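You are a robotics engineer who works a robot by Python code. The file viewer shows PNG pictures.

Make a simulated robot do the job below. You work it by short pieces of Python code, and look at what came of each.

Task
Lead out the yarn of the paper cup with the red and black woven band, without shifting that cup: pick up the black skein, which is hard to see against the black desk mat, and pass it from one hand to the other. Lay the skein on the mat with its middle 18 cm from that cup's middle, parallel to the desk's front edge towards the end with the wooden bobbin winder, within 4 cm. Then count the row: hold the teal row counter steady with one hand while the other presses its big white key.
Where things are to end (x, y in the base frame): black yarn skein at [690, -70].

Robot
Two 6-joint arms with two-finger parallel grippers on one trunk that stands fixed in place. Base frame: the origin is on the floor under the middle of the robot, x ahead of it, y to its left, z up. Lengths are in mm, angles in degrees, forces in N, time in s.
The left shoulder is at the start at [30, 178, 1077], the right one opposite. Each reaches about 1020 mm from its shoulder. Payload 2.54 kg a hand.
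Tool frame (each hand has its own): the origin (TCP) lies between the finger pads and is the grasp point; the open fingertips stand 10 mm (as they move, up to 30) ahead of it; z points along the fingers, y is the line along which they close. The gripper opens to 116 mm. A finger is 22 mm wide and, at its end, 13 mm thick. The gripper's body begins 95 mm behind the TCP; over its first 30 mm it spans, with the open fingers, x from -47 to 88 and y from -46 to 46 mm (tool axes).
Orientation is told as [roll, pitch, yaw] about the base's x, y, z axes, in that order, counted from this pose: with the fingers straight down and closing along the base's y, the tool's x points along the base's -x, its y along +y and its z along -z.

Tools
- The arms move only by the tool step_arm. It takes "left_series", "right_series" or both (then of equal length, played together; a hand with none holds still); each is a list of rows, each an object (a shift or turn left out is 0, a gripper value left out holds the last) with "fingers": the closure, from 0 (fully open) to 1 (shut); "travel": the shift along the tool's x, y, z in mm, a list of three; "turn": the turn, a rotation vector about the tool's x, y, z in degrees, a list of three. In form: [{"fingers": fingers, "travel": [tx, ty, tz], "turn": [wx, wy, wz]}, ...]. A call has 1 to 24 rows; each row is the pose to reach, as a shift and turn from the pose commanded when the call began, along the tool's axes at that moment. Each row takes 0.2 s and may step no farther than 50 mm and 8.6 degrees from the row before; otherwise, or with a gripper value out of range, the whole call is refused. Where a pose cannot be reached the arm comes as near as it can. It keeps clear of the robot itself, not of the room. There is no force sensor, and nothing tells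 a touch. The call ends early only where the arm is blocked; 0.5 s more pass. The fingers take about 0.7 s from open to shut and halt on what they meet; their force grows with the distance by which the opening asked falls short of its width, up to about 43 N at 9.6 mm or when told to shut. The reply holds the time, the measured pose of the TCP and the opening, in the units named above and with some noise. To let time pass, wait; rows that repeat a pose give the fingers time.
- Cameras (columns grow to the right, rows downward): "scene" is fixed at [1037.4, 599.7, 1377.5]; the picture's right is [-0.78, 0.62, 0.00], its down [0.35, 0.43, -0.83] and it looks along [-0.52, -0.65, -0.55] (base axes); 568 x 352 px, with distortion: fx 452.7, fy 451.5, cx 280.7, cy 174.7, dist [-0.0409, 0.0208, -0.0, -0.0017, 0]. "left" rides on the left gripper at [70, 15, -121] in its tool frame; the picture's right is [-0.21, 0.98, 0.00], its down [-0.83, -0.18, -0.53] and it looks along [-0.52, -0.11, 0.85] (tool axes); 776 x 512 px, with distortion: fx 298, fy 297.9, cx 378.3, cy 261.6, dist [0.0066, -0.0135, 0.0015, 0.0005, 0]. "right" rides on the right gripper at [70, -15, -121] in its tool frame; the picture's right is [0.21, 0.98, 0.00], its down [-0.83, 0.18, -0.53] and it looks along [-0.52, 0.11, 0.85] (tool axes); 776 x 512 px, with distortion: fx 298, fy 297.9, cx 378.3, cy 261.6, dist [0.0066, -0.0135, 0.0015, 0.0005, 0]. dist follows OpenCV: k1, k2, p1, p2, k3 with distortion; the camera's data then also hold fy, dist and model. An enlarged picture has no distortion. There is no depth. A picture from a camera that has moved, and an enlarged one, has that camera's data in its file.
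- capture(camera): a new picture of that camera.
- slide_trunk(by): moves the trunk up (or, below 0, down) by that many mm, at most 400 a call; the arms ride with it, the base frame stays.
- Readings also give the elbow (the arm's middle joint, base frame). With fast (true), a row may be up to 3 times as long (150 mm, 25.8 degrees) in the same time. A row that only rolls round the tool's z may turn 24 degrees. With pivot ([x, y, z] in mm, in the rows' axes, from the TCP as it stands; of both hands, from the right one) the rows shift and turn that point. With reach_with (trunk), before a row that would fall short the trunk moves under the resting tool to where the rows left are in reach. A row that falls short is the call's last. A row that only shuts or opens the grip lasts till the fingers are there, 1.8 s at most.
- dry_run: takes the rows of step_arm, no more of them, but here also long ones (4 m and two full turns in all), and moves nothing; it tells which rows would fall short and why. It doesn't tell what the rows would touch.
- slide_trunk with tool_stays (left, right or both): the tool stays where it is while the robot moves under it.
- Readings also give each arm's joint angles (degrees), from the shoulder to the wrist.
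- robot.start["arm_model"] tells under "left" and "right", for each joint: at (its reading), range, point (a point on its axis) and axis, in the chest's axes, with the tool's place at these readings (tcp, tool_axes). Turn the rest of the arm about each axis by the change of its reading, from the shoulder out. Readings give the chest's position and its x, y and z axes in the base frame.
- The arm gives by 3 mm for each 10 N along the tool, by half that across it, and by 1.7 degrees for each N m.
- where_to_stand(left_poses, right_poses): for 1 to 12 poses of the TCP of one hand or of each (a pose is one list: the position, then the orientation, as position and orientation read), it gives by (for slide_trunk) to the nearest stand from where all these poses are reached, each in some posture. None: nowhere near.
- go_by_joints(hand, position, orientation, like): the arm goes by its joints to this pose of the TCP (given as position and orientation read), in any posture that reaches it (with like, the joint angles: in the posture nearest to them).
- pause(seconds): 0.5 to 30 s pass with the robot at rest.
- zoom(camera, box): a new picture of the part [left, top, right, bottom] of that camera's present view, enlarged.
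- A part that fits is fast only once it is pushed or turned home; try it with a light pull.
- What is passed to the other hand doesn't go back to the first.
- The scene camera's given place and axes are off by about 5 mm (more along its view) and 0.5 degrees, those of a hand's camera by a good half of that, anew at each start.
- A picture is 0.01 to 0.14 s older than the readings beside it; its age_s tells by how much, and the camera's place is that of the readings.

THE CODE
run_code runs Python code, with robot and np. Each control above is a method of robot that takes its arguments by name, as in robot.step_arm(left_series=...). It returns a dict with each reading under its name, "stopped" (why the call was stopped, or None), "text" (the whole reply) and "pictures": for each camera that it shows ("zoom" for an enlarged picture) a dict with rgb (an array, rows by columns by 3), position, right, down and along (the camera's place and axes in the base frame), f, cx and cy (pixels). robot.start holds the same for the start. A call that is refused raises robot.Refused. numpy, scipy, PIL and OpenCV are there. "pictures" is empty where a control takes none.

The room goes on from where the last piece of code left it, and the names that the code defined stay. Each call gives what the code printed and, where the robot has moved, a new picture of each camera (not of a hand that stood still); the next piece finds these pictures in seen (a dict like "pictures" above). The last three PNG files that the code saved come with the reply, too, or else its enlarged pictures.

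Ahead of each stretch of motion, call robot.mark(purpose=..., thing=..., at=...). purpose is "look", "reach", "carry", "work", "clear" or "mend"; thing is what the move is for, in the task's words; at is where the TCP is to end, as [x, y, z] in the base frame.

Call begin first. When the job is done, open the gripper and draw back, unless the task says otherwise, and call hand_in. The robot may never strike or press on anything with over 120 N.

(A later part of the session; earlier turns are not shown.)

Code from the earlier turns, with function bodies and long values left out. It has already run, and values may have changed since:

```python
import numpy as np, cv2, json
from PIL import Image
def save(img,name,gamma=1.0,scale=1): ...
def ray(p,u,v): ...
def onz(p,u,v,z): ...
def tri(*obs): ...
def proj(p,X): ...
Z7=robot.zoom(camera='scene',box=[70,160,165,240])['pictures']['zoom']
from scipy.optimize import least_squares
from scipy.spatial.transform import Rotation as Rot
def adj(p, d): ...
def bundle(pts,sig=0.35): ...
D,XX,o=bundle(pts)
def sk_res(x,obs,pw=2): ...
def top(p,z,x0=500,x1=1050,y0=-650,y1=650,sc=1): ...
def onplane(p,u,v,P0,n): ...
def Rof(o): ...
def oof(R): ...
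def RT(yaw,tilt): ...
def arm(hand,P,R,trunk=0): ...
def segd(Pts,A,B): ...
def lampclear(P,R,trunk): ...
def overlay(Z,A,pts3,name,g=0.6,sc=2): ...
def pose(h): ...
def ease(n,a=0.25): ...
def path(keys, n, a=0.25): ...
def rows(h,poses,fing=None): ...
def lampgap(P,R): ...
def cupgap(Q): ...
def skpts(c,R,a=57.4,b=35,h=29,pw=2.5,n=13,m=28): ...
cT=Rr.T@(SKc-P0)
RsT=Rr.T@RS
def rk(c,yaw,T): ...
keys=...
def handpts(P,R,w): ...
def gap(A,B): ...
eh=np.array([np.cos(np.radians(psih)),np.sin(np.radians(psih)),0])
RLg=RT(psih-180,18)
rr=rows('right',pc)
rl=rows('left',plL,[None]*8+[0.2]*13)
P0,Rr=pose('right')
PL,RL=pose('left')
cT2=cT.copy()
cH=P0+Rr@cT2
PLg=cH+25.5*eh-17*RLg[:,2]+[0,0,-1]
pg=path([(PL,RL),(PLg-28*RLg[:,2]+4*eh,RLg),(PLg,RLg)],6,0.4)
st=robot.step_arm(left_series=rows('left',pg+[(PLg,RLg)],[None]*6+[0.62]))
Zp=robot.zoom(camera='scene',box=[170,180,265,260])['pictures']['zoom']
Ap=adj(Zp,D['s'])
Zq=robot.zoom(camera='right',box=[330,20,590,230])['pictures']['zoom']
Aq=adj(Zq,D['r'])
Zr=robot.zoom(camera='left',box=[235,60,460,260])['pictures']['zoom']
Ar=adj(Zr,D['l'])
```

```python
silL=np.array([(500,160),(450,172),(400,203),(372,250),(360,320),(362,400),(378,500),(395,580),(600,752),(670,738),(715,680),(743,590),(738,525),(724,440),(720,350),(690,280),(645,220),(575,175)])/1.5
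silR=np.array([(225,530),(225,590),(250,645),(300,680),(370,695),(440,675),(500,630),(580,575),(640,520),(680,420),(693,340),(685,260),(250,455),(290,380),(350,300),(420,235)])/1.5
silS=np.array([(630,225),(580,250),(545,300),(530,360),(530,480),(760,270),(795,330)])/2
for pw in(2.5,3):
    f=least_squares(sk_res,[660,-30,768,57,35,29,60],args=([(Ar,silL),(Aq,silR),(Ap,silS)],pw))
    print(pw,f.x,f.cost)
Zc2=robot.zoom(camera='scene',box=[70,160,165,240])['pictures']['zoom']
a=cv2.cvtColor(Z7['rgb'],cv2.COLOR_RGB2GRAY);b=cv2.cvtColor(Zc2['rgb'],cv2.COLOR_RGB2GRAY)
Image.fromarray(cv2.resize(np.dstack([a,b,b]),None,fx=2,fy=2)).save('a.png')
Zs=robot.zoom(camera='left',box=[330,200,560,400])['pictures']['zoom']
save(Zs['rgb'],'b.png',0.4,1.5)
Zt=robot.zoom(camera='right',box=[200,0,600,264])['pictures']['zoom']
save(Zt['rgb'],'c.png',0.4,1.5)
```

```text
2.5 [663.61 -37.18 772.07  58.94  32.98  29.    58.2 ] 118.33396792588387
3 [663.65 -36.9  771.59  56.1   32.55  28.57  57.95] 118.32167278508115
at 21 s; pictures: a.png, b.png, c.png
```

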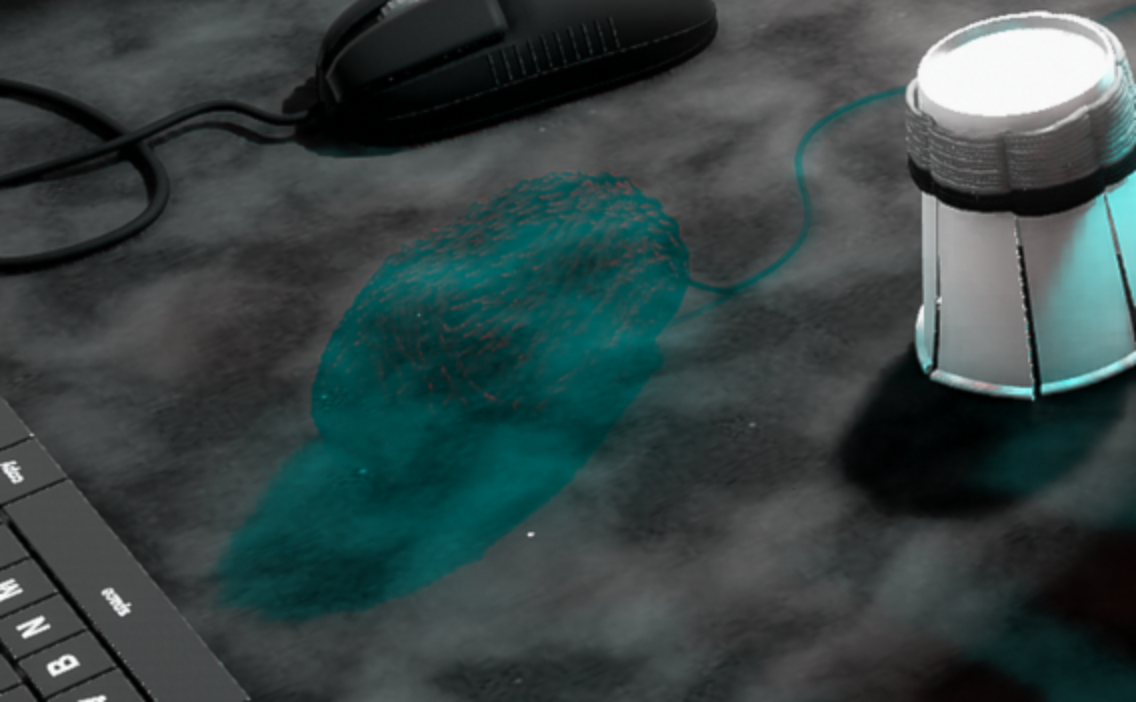

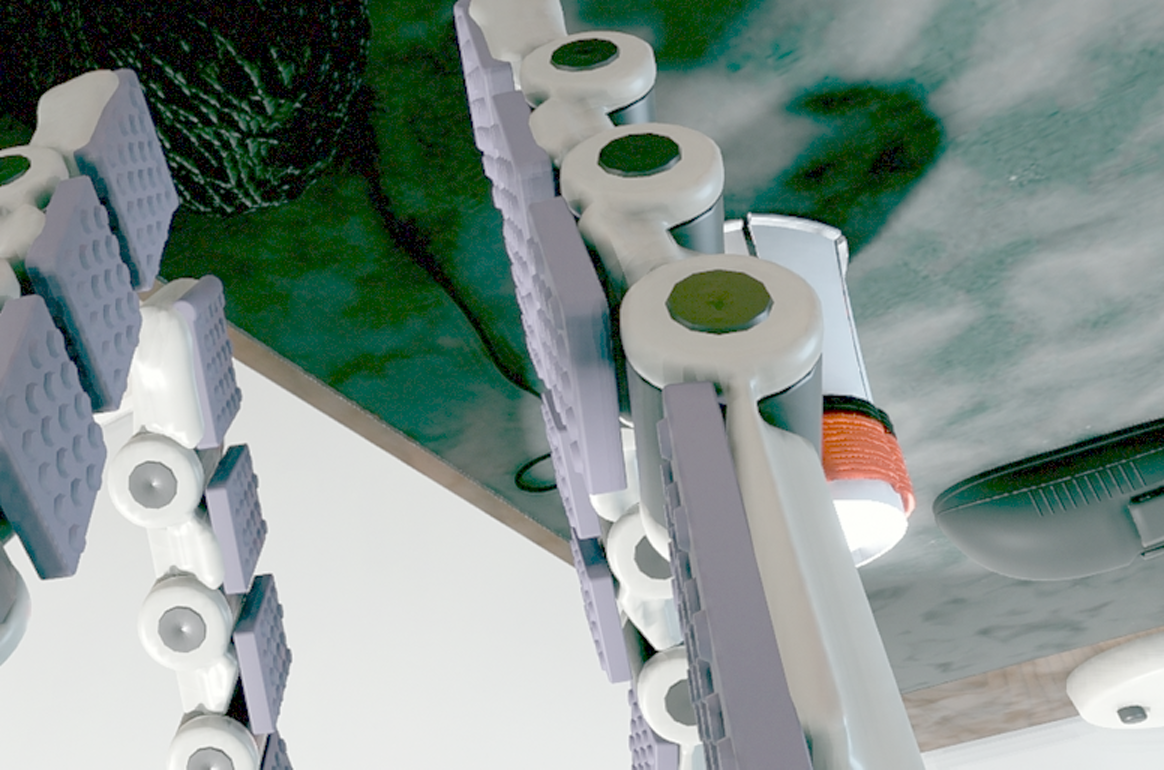

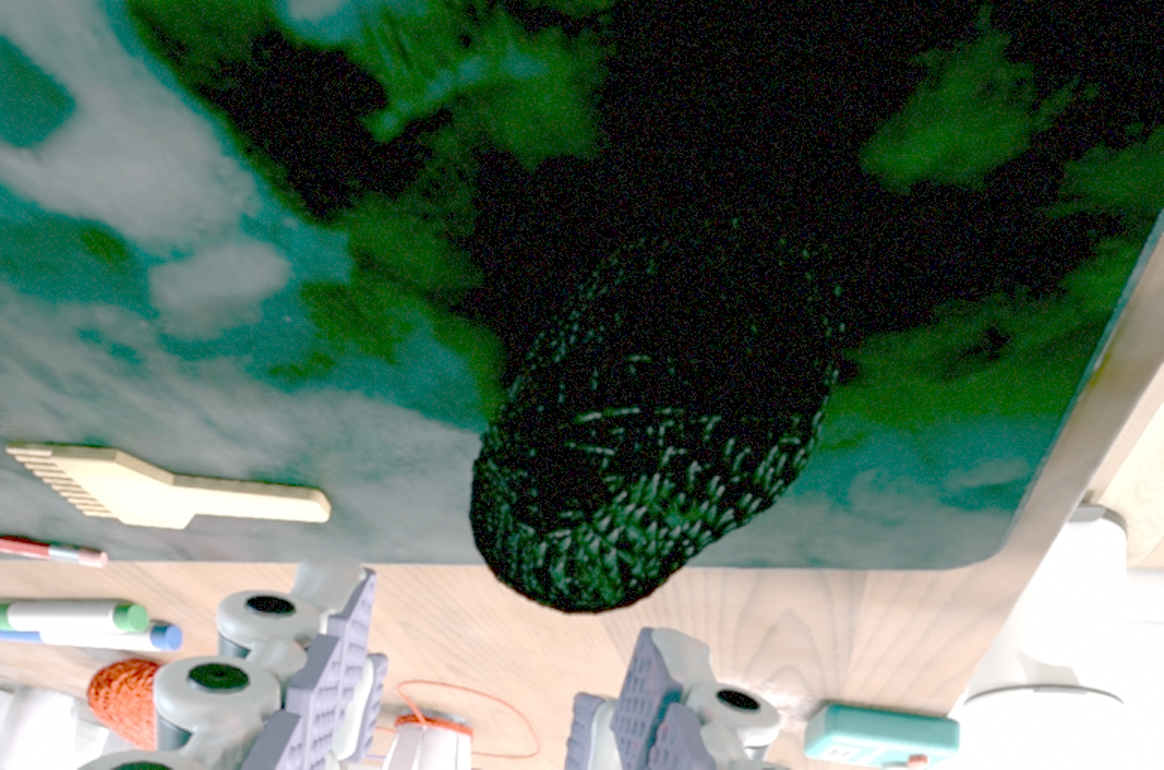

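```python
Zr2=robot.zoom(camera='left',box=[235,60,460,260])['pictures']['zoom']
a=cv2.cvtColor(Zr['rgb'],cv2.COLOR_RGB2GRAY);b=cv2.cvtColor(Zr2['rgb'],cv2.COLOR_RGB2GRAY)
save(np.dstack([a,b,b]),'a.png',0.4)
def sk2(x,obs,pw=2.5):
    c=x[:3];a,b,h=x[3:6];R=Rot.from_euler('xyz',x[6:9],degrees=True).as_matrix();r=[]
    for p,sil in obs:
        for u,v in sil:
            o,d=ray(p,u,v);t=np.linspace(-70,70,141)+(c-o)@d;P=((o+t[:,None]*d-c)@R)
            q=(np.abs(P[:,0]/a)**pw+((P[:,1]/b)**2+(P[:,2]/h)**2)**(pw/2))**(1/pw)
            r.append((q.min()-1)*35)
    r+=[(skpts(c,R,a,b,h,pw)[:,2].min()-739.5)*0.5,(a-57.4)*.3,(b-35)*.3,(h-29)*.3]
    return np.array(r)
for r0 in(-45,0,45,90):
    f=least_squares(sk2,[663,-37,770,57,35,29,r0,0,58],args=([(Ar,silL),(Aq,silR),(Ap,silS)],))
    print(f.x,f.cost)
    if r0==-45 or f.cost<fb.cost: fb=f
x=fb.x;Q=skpts(x[:3],Rot.from_euler('xyz',x[6:9],degrees=True).as_matrix(),*x[3:6],n=11,m=24)
overlay(Zr,Ar,Q,'b.png',0.4,1);overlay(Zq,Aq,Q,'c.png',0.4,1)
```

```text
[662.23 -36.46 769.86  56.39  37.58  29.49 -38.36  -0.74  57.71] 84.2821458321164
[662.23 -36.46 769.87  56.39  37.57  29.48 -38.29  -0.75  57.71] 84.28167438480536
[662.3  -36.47 769.88  56.36  29.69  37.36  51.52  -0.6   57.73] 88.5774687625379
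[662.23 -36.46 769.87  56.39  37.58  29.49 141.66  -0.74  57.71] 84.28195630141413
at 21 s; pictures: a.png, b.png, c.png
```

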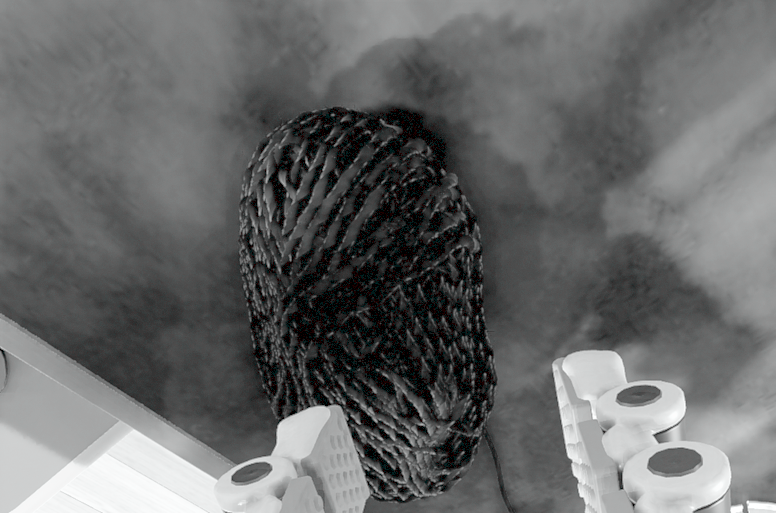

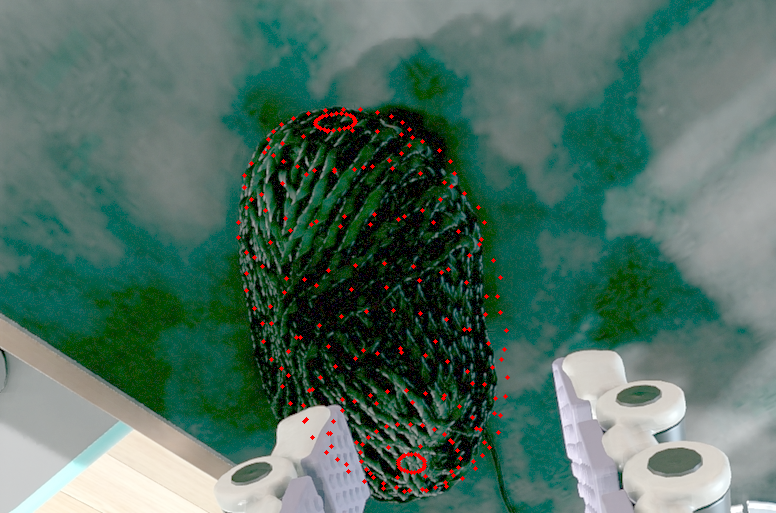

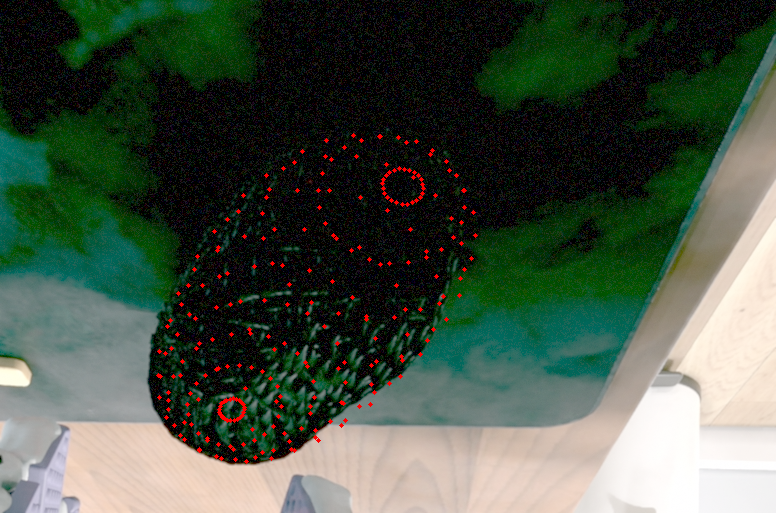

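```python
SK2=np.array([662.8,-36.7,770.]);psi2=58.
e2_=np.array([np.cos(np.radians(psi2)),np.sin(np.radians(psi2)),0])
RS2=Rot.from_euler('z',psi2,degrees=True).as_matrix()
Sq2=skpts(SK2,RS2,57,34,32)
P0,Rr=pose('right');PL,RL=pose('left')
Rg2=RT(psi2,47);Pg2=SK2-21*e2_-17*Rg2[:,2]+[0,0,-1]
HO2=np.array([680,-57,812.])
RLg=RT(psi2-180,18);PLg=HO2+14*e2_-17*RLg[:,2];PLpre=PLg-58*RLg[:,2]+22*e2_
mid=Pg2-9*e2_+[0,0,52]
pr_=path([(P0,Rr),(mid,RT(59.5,47)),(Pg2,Rg2)],9,0.35)
pl_=path([(PL,RL),(PLpre,RLg)],5,0.4);pl_+=[pl_[-1]]*4
for i,((P,R),(Pl,Rl)) in enumerate(zip(pr_,pl_)):
    w=49 if i<3 else 93
    Q=handpts(P,R,w);print(P.round(),Pl.round(),'skein',round(gap(Q,Sq2)),round(gap(handpts(P,R,49),Sq2)),'hands',round(gap(Q,handpts(Pl,Rl,w))),'cup',round(cupgap(Q)),'lamp',lampgap(P,R).min(),Q[:,2].min().round())
```

```text
[663. -82. 851.] [694. -26. 860.] skein 24 24 hands 16 cup 57 lamp 57.0 823.0
[655. -79. 847.] [699. -20. 867.] skein 20 20 hands 25 cup 63 lamp 64.0 819.0
[646. -75. 840.] [704. -14. 874.] skein 16 16 hands 40 cup 72 lamp 76.0 811.0
[639. -72. 830.] [709.  -9. 881.] skein 30 10 hands 66 cup 80 lamp 88.0 809.0
[637. -69. 819.] [711.  -7. 883.] skein 21 3 hands 77 cup 82 lamp 99.0 797.0
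[638. -68. 806.] [711.  -7. 883.] skein 15 2 hands 84 cup 78 lamp 109.0 785.0
[641. -66. 794.] [711.  -7. 883.] skein 13 3 hands 91 cup 73 lamp 118.0 772.0
[644. -65. 784.] [711.  -7. 883.] skein 13 4 hands 97 cup 69 lamp 125.0 762.0
[645. -65. 781.] [711.  -7. 883.] skein 14 2 hands 99 cup 68 lamp 127.0 759.0
at 21 s; pictures: none, as the robot has not moved
```

```python
robot.mark(purpose='mend',thing='black yarn skein',at=[float(v) for v in Pg2.round()])
st=robot.step_arm(right_series=rows('right',pr_+[pr_[-1]],[0.2]*9+[0.72]),left_series=rows('left',pl_+[pl_[-1]],[0.2]*10));print(st['text'])
def views(bs=[170,170,265,260],br=[255,150,505,315],bl=[250,70,490,290]):
    global Zp,Ap,Zq,Aq,Zr,Ar
    Zp=robot.zoom(camera='scene',box=bs)['pictures']['zoom'];Ap=adj(Zp,D['s']);save(Zp['rgb'],'a.png',0.4,2)
    Zq=robot.zoom(camera='right',box=br)['pictures']['zoom'];Aq=adj(Zq,D['r']);save(Zq['rgb'],'b.png',0.4)
    Zr=robot.zoom(camera='left',box=bl)['pictures']['zoom'];Ar=adj(Zr,D['l']);save(Zr['rgb'],'c.png',0.4,1.5)
views()
```

```text
right 10 rows, max step 13.3 mm 1.6 deg
left 10 rows, max step 10.9 mm 1.7 deg
t: 24.7
left_position: [710.9, -8.1, 883.7]
left_orientation: [0.1, -18.2, -122.0]
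left_gripper_width: 92.7
left_joint angles: [-9.5, 58.4, 0.0, 93.8, 16.9, 96.6, -111.5]
left_elbow: [328.0, 127.1, 1140.3]
right_position: [644.9, -65.1, 779.4]
right_orientation: [-0.4, -47.2, 58.7]
right_gripper_width: 35.8
right_joint angles: [4.3, 41.8, 0.0, 145.9, 43.9, 70.0, -71.0]
right_elbow: [267.8, -197.1, 1220.9]
left joints allow a turn about the tool's z of: [60.0, -280.0]
right joints allow a turn about the tool's z of: [240.0, -100.0]
trunk travel left (down, up): [-5.0, 535.0]
chest position: [2.5, 0.0, 954.6]
chest axes: [[1.0, 0.0, -0.0037], [0.0, 1.0, 0.0004], [0.0037, -0.0004, 1.0]]
at 25 s; pictures: scene, right, left, a.png, b.png, c.png
```

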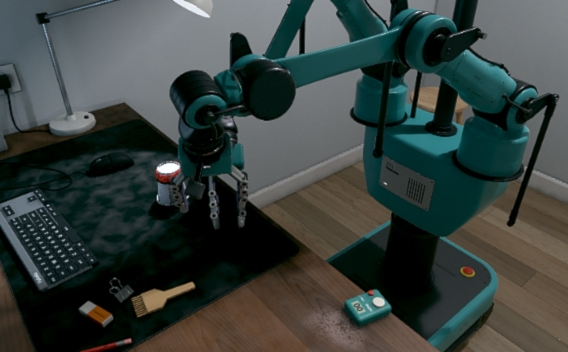

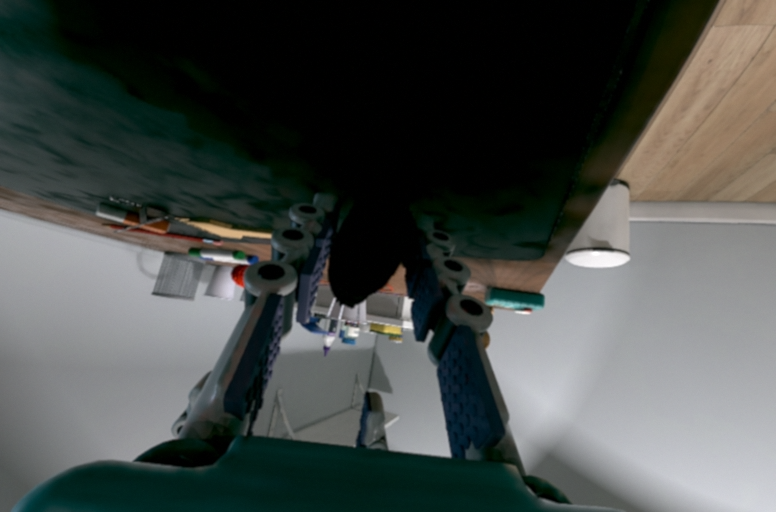

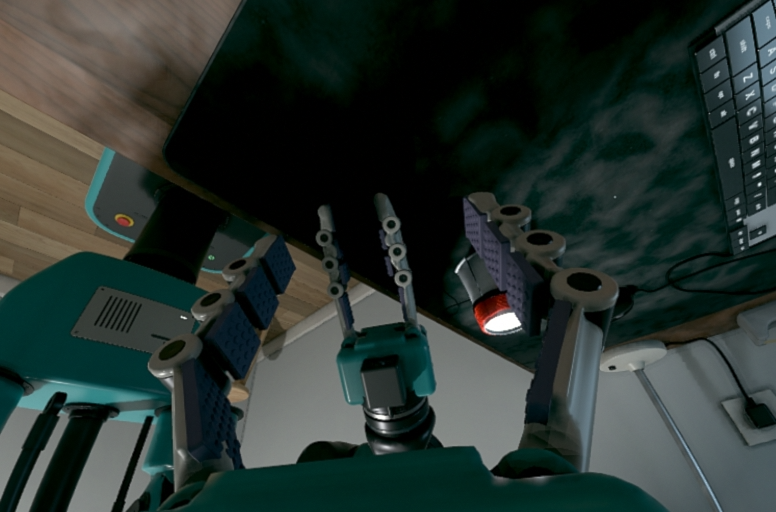

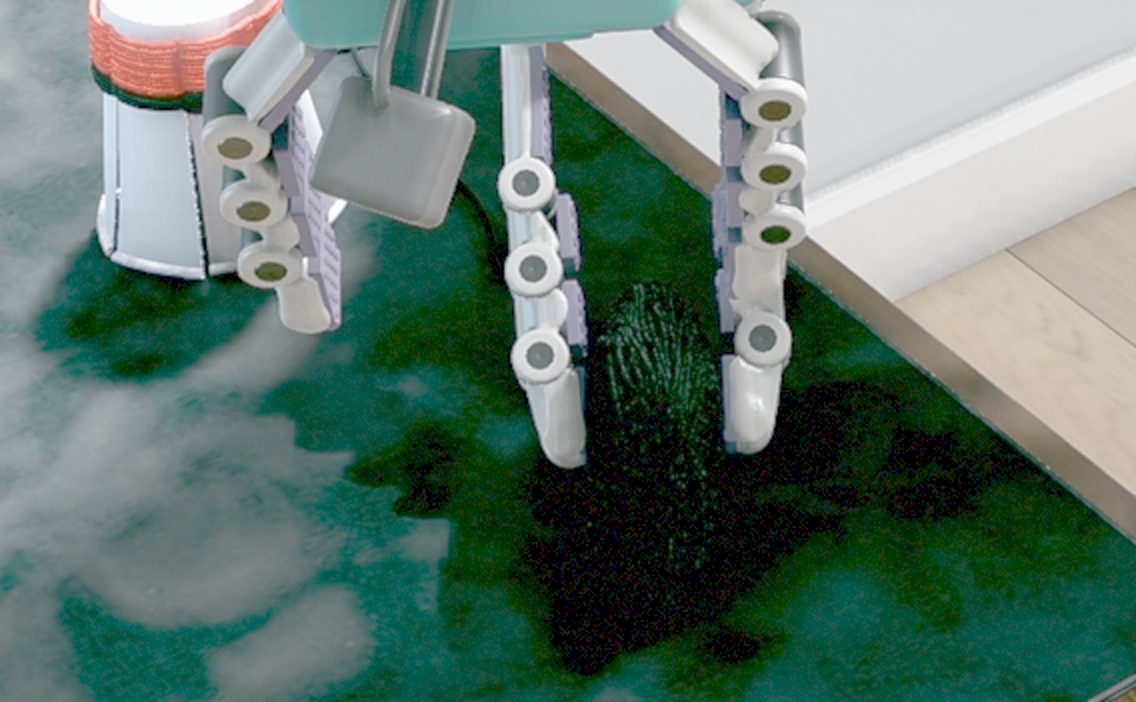

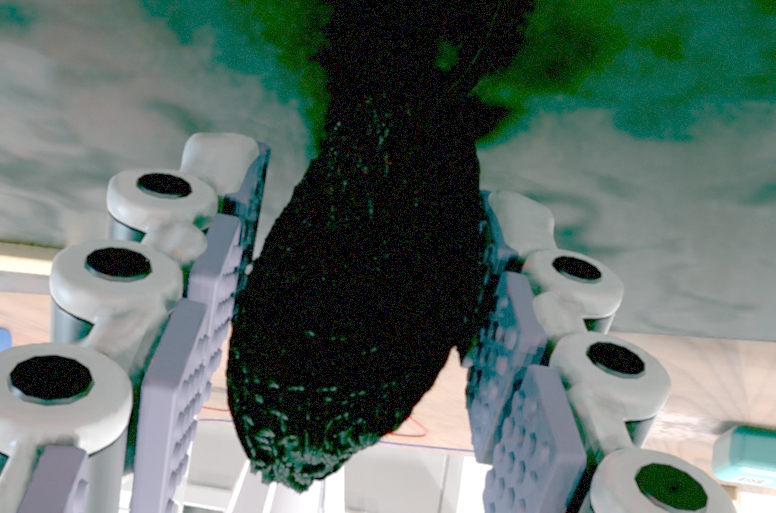

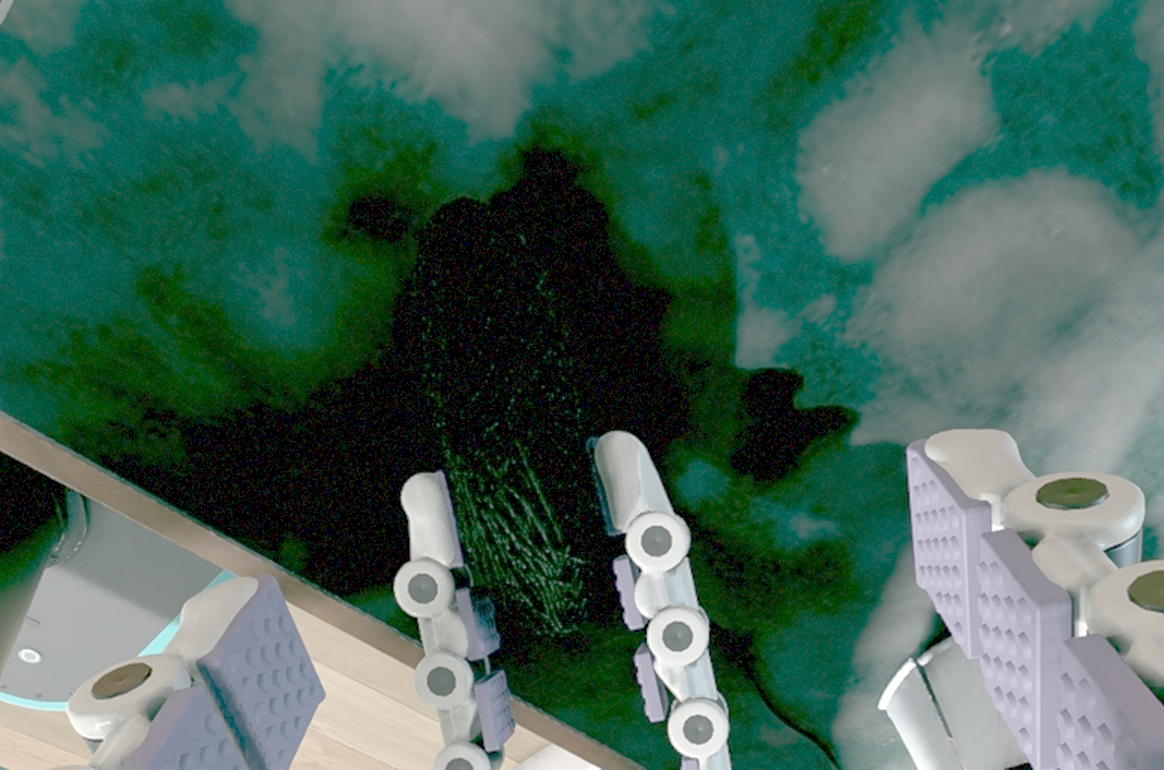

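```python
P0,Rr=pose('right')
robot.mark(purpose='mend',thing='black yarn skein',at=[float(v) for v in (P0+HO2-SK2).round()])
st=robot.step_arm(right_series=[{'fingers':1.0}]);print(st['text'])
views()
```

```text
t: 26.2
left_position: [710.9, -8.0, 883.8]
left_orientation: [0.1, -18.2, -122.0]
left_gripper_width: 92.7
left_joint angles: [-9.5, 58.4, 0.0, 93.8, 16.9, 96.6, -111.5]
left_elbow: [328.0, 127.1, 1140.3]
right_position: [644.8, -65.1, 779.5]
right_orientation: [-0.2, -47.3, 58.5]
right_gripper_width: 30.2
right_joint angles: [4.3, 41.8, 0.0, 145.8, 43.8, 70.1, -70.9]
right_elbow: [267.8, -197.1, 1220.9]
right joints allow a turn about the tool's z of: [240.0, -100.0]
trunk travel left (down, up): [-5.0, 535.0]
chest position: [2.4, 0.1, 954.6]
chest axes: [[1.0, 0.0, -0.0036], [0.0, 1.0, 0.0003], [0.0036, -0.0003, 1.0]]
at 26 s; pictures: scene, right, a.png, b.png, c.png
```

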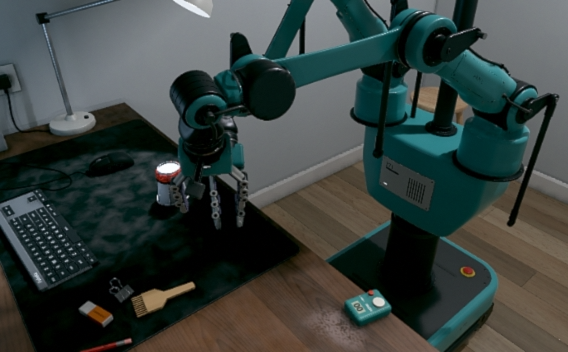

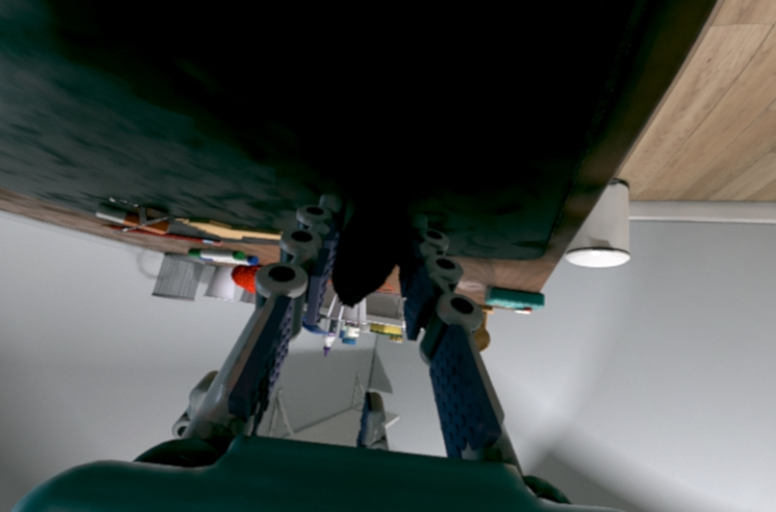

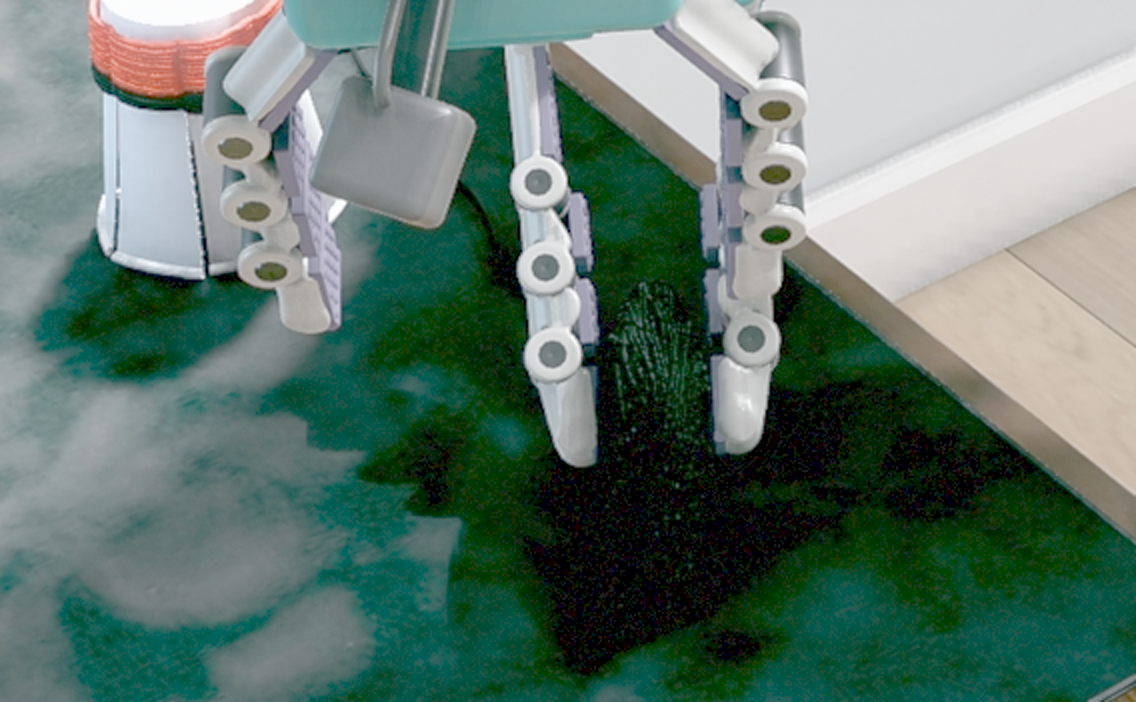

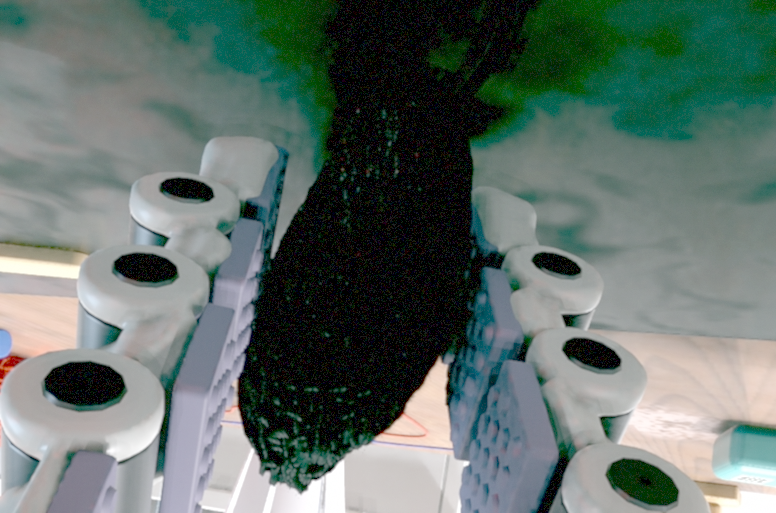

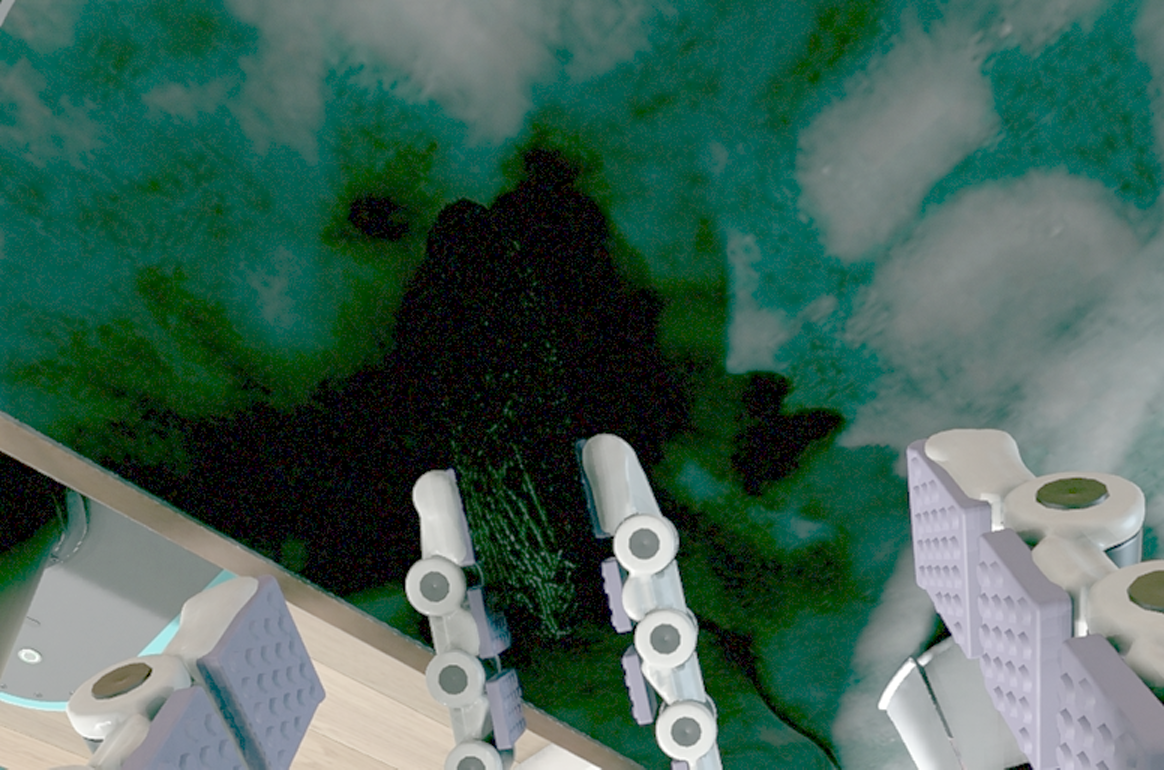

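```python
P0,Rr=pose('right');PL,RL=pose('left')
cT=Rr.T@(SK2-P0);cT[1]=0;RsT=Rr.T@RS2
HO2=np.array([681,-55,820.])
Rh=RT(psi2,47);Ph=HO2-Rh@cT
pr_=path([(P0,Rr),(P0+0.25*(Ph-P0)*[1,1,0]+[0,0,25],Rh),(Ph,Rh)],5,0.4)
print(cT,Ph,[(round(gap(handpts(P,R,34),handpts(PL,RL,93))),round(cupgap(handpts(P,R,34))),lampgap(P,R).min()) for P,R in pr_])
robot.mark(purpose='mend',thing='black yarn skein',at=[float(v) for v in Ph.round()])
st=robot.step_arm(right_series=rows('right',pr_));print(st['text'])
views(bs=[160,155,255,245],bl=[270,110,500,320])
P0,Rr=pose('right')
Q=skpts(P0+Rr@cT,Rr@RsT,57,18,32,n=11,m=20)
overlay(Zp,Ap,Q,'a.png',0.4,2);overlay(Zq,Aq,Q,'b.png',0.4,1);overlay(Zr,Ar,Q,'c.png',0.4,1.5)
```

```text
[-15.82   0.    31.15] [663.21 -83.47 829.68] [(95, 68, np.float64(123.0)), (85, 69, np.float64(111.0)), (76, 68, np.float64(97.0)), (70, 60, np.float64(84.0)), (68, 57, np.float64(78.0))]
right 5 rows, max step 15.9 mm 0.3 deg
t: 28.5
left_position: [711.1, -8.2, 883.6]
left_orientation: [0.1, -18.2, -122.0]
left_gripper_width: 92.7
left_joint angles: [-9.5, 58.4, 0.0, 93.8, 16.9, 96.5, -111.5]
left_elbow: [328.0, 127.1, 1140.3]
right_position: [663.1, -82.9, 831.8]
right_orientation: [-0.1, -46.7, 58.1]
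right_gripper_width: 31.2
right_joint angles: [6.0, 37.2, 0.0, 136.3, 43.7, 71.2, -71.7]
right_elbow: [241.7, -199.4, 1239.6]
right joints allow a turn about the tool's z of: [240.0, -100.0]
trunk travel left (down, up): [-5.0, 535.0]
chest position: [2.7, -0.1, 954.6]
chest axes: [[1.0, 0.0, -0.004], [0.0, 1.0, 0.0005], [0.004, -0.0005, 1.0]]
at 28 s; pictures: scene, right, a.png, b.png, c.png
```

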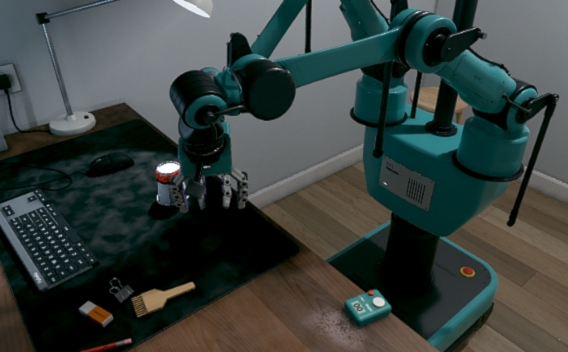

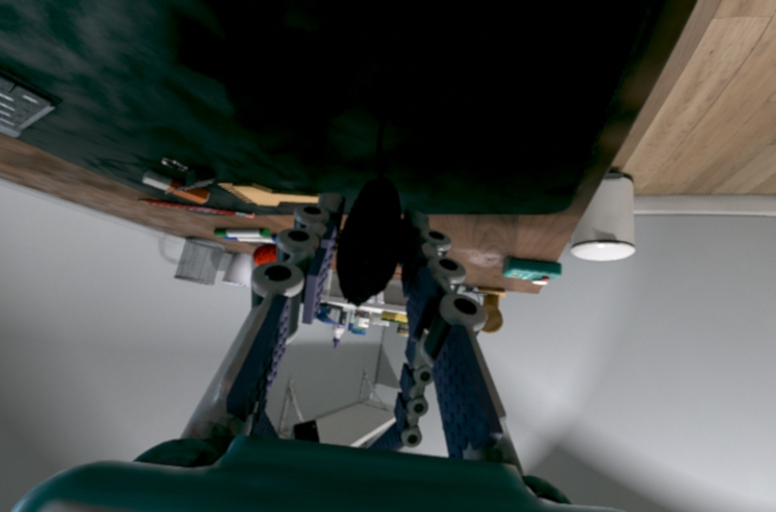

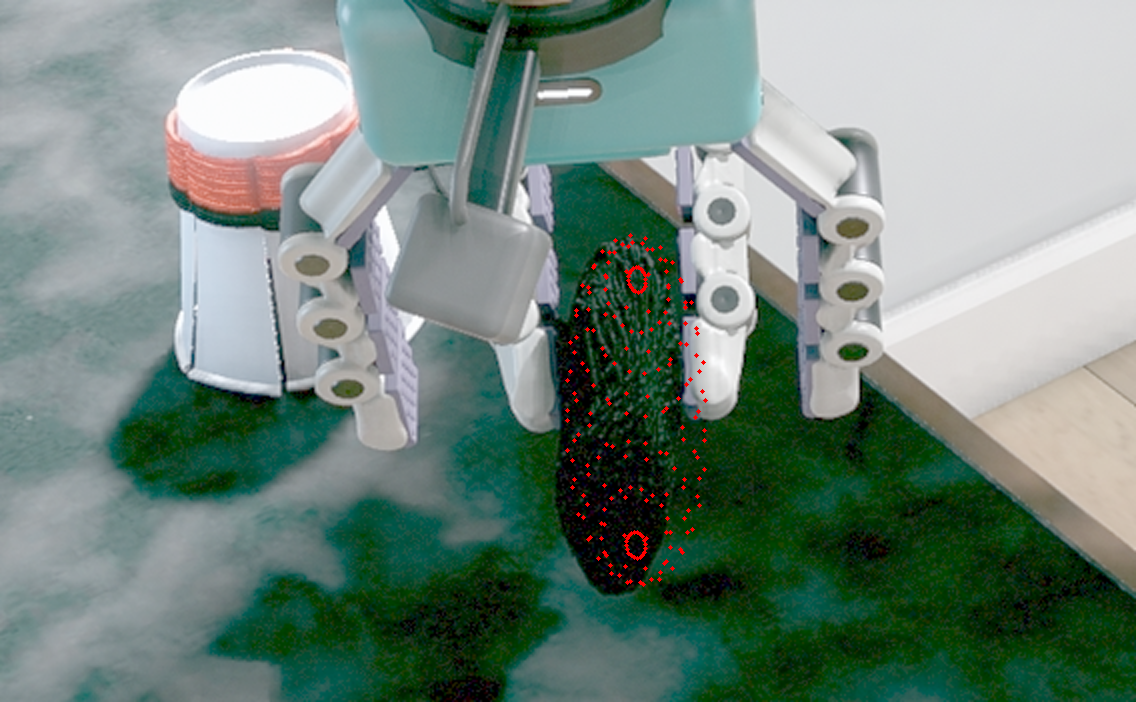

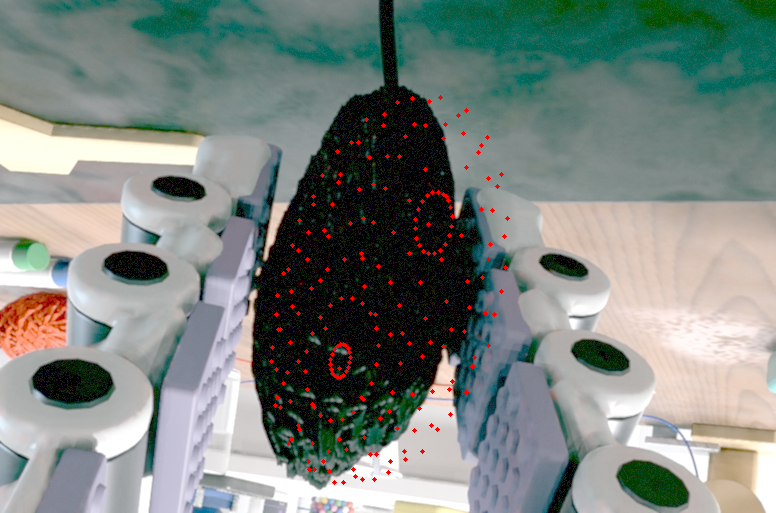

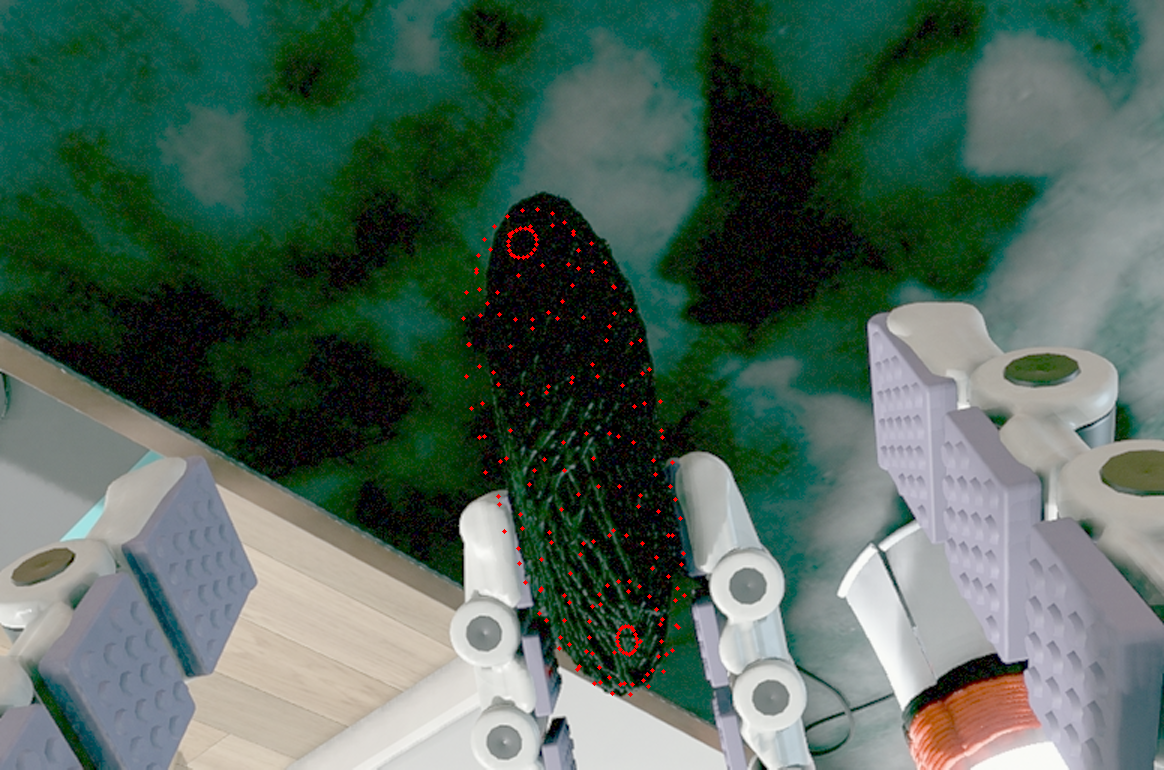

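```python
P0,Rr=pose('right');PL,RL=pose('left')
cT2=cT+[0,-1,0];cH=P0+Rr@cT2;print(cH)
RLg=RT(psi2-180,18);PLg=cH+17.5*e2_-17*RLg[:,2]+[0,0,-1]
pg=path([(PL,RL),(PLg-22*RLg[:,2]+5*e2_,RLg),(PLg,RLg)],5,0.4)
print([round(gap(handpts(P0,Rr,34),handpts(P,R,65))) for P,R in pg],gap(handpts(P0,Rr,34),handpts(PLg,RLg,32)))
robot.mark(purpose='mend',thing='black yarn skein',at=[float(v) for v in PLg.round()])
st=robot.step_arm(left_series=rows('left',pg+[(PLg,RLg)],[0.42]*5+[1.0]));print(st['text'])
views(bs=[160,155,255,245],bl=[250,110,520,370])
```

```text
[681.71 -55.   821.95]
[52, 37, 22, 10, 9] 8.738436931313055
left 6 rows, max step 16.0 mm 0.1 deg
t: 31.3
left_position: [695.0, -35.0, 837.1]
left_orientation: [0.5, -17.9, -121.6]
left_gripper_width: 27.2
left_joint angles: [-11.9, 57.0, 0.0, 103.4, 17.0, 95.2, -108.9]
left_elbow: [321.3, 117.8, 1150.1]
right_position: [662.8, -82.8, 831.8]
right_orientation: [0.1, -46.6, 58.4]
right_gripper_width: 28.2
right_joint angles: [6.0, 37.2, 0.0, 136.1, 43.6, 71.5, -71.8]
right_elbow: [243.9, -198.4, 1238.1]
left joints allow a turn about the tool's z of: [60.0, -280.0]
trunk travel left (down, up): [-5.0, 535.0]
chest position: [2.7, -0.2, 954.6]
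chest axes: [[1.0, 0.0, -0.0039], [0.0, 1.0, 0.0006], [0.0039, -0.0006, 1.0]]
at 31 s; pictures: scene, right, left, a.png, b.png, c.png
```

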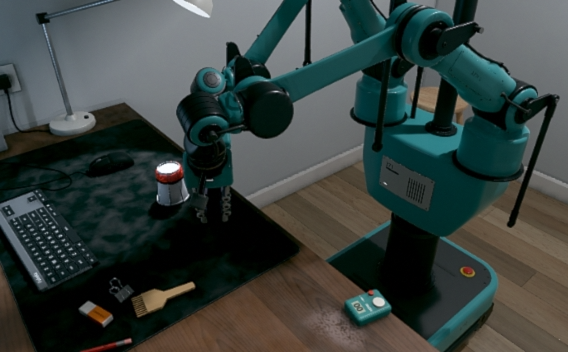

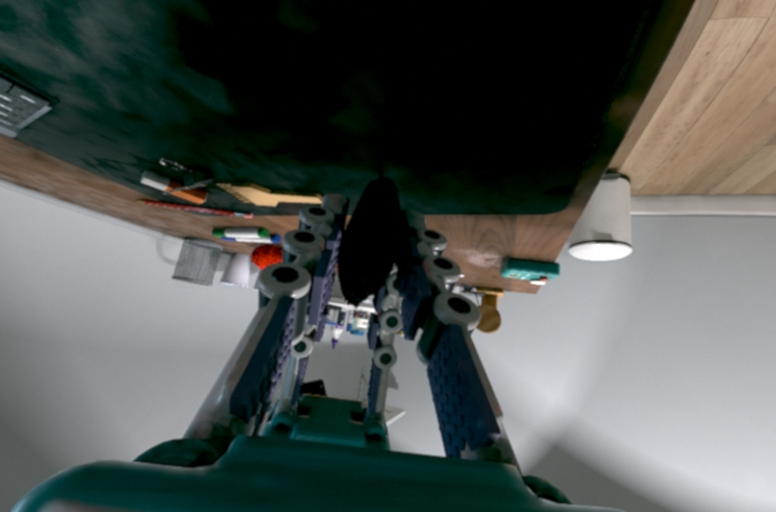

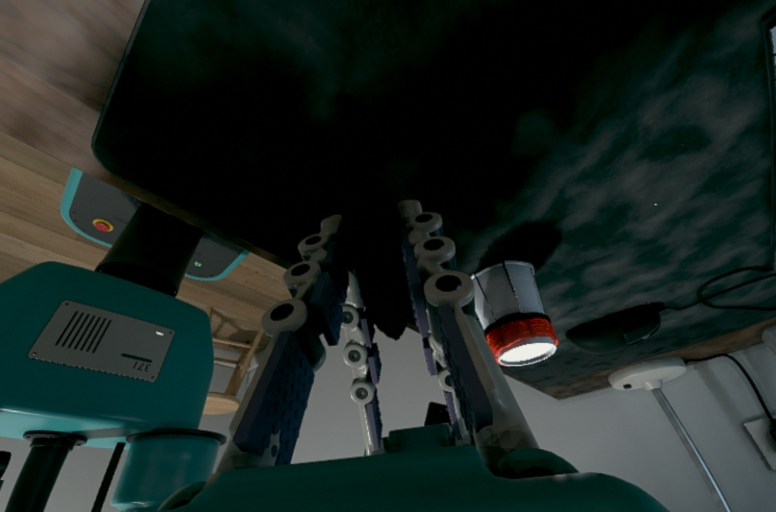

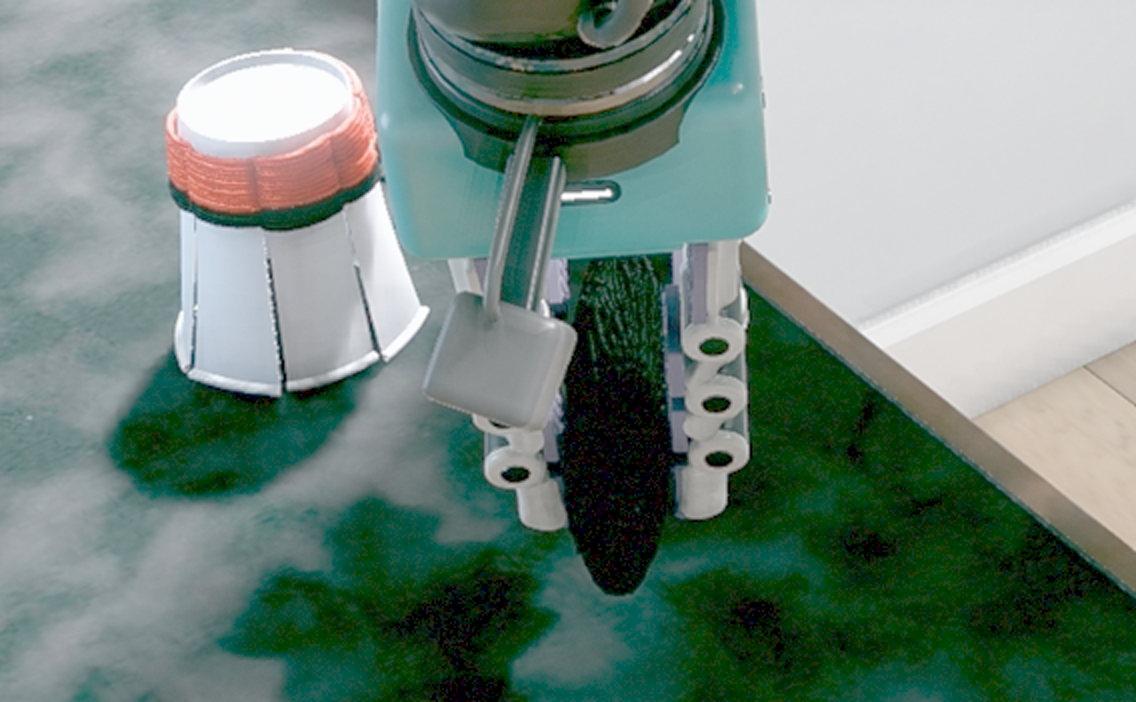

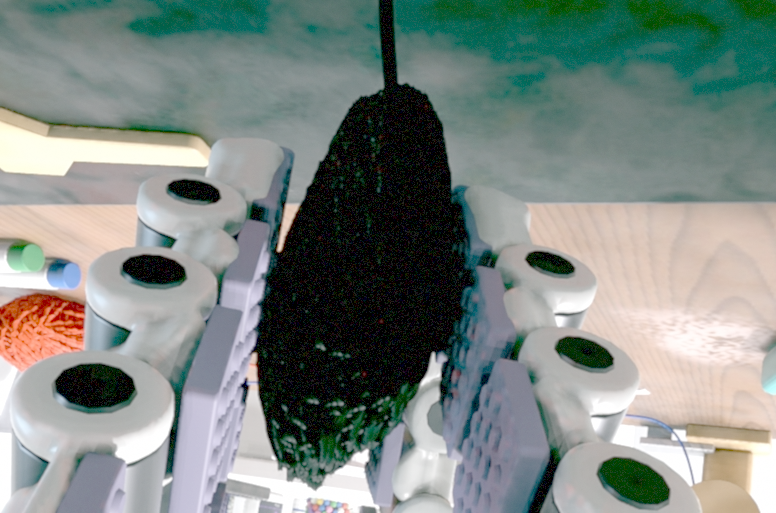

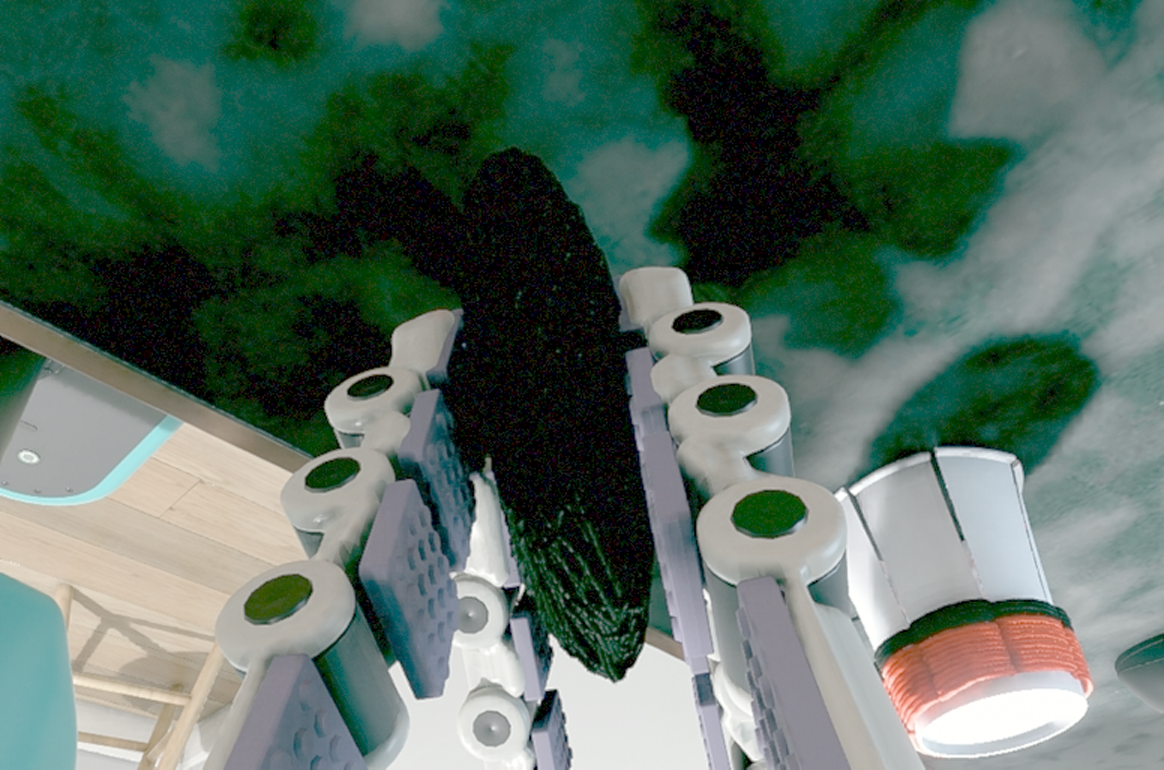

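```python
P0,Rr=pose('right');PL,RL=pose('left')
cL=RL.T@(P0+Rr@cT2-PL);print('skein in left tool',cL)
Pb=P0-45*e2_+[-6,0,18]
pb=[(P0,Rr)]+path([(P0,Rr),(Pb,Rr)],4,0.4)
print([(round(cupgap(handpts(P,R,93))),lampgap(P,R).min()) for P,R in pb])
robot.mark(purpose='clear',thing='black yarn skein',at=[float(v) for v in Pb.round()])
st=robot.step_arm(right_series=rows('right',pb,[0.18]*5));print(st['text'])
views(bs=[160,155,255,245],bl=[250,110,520,370])
```

```text
skein in left tool [-18.24  -1.62  21.86]
[(58, np.float64(76.0)), (61, np.float64(72.0)), (66, np.float64(63.0)), (61, np.float64(56.0)), (59, np.float64(55.0))]
right 5 rows, max step 17.6 mm 0.0 deg
t: 33.4
left_position: [693.1, -35.0, 836.1]
left_orientation: [0.2, -17.7, -121.7]
left_gripper_width: 28.2
left_joint angles: [-12.0, 57.0, 0.0, 103.4, 16.8, 95.4, -108.9]
left_elbow: [320.7, 116.1, 1151.7]
right_position: [634.3, -122.2, 847.4]
right_orientation: [0.3, -46.6, 57.7]
right_gripper_width: 94.7
right_joint angles: [10.4, 32.4, 0.0, 136.2, 44.6, 74.4, -74.7]
right_elbow: [214.2, -211.5, 1257.7]
right joints allow a turn about the tool's z of: [240.0, -90.0]
trunk travel left (down, up): [-5.0, 535.0]
chest position: [2.5, -0.3, 954.6]
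chest axes: [[1.0, 0.0001, -0.0037], [-0.0001, 1.0, 0.0007], [0.0037, -0.0007, 1.0]]
at 33 s; pictures: scene, right, a.png, b.png, c.png
```

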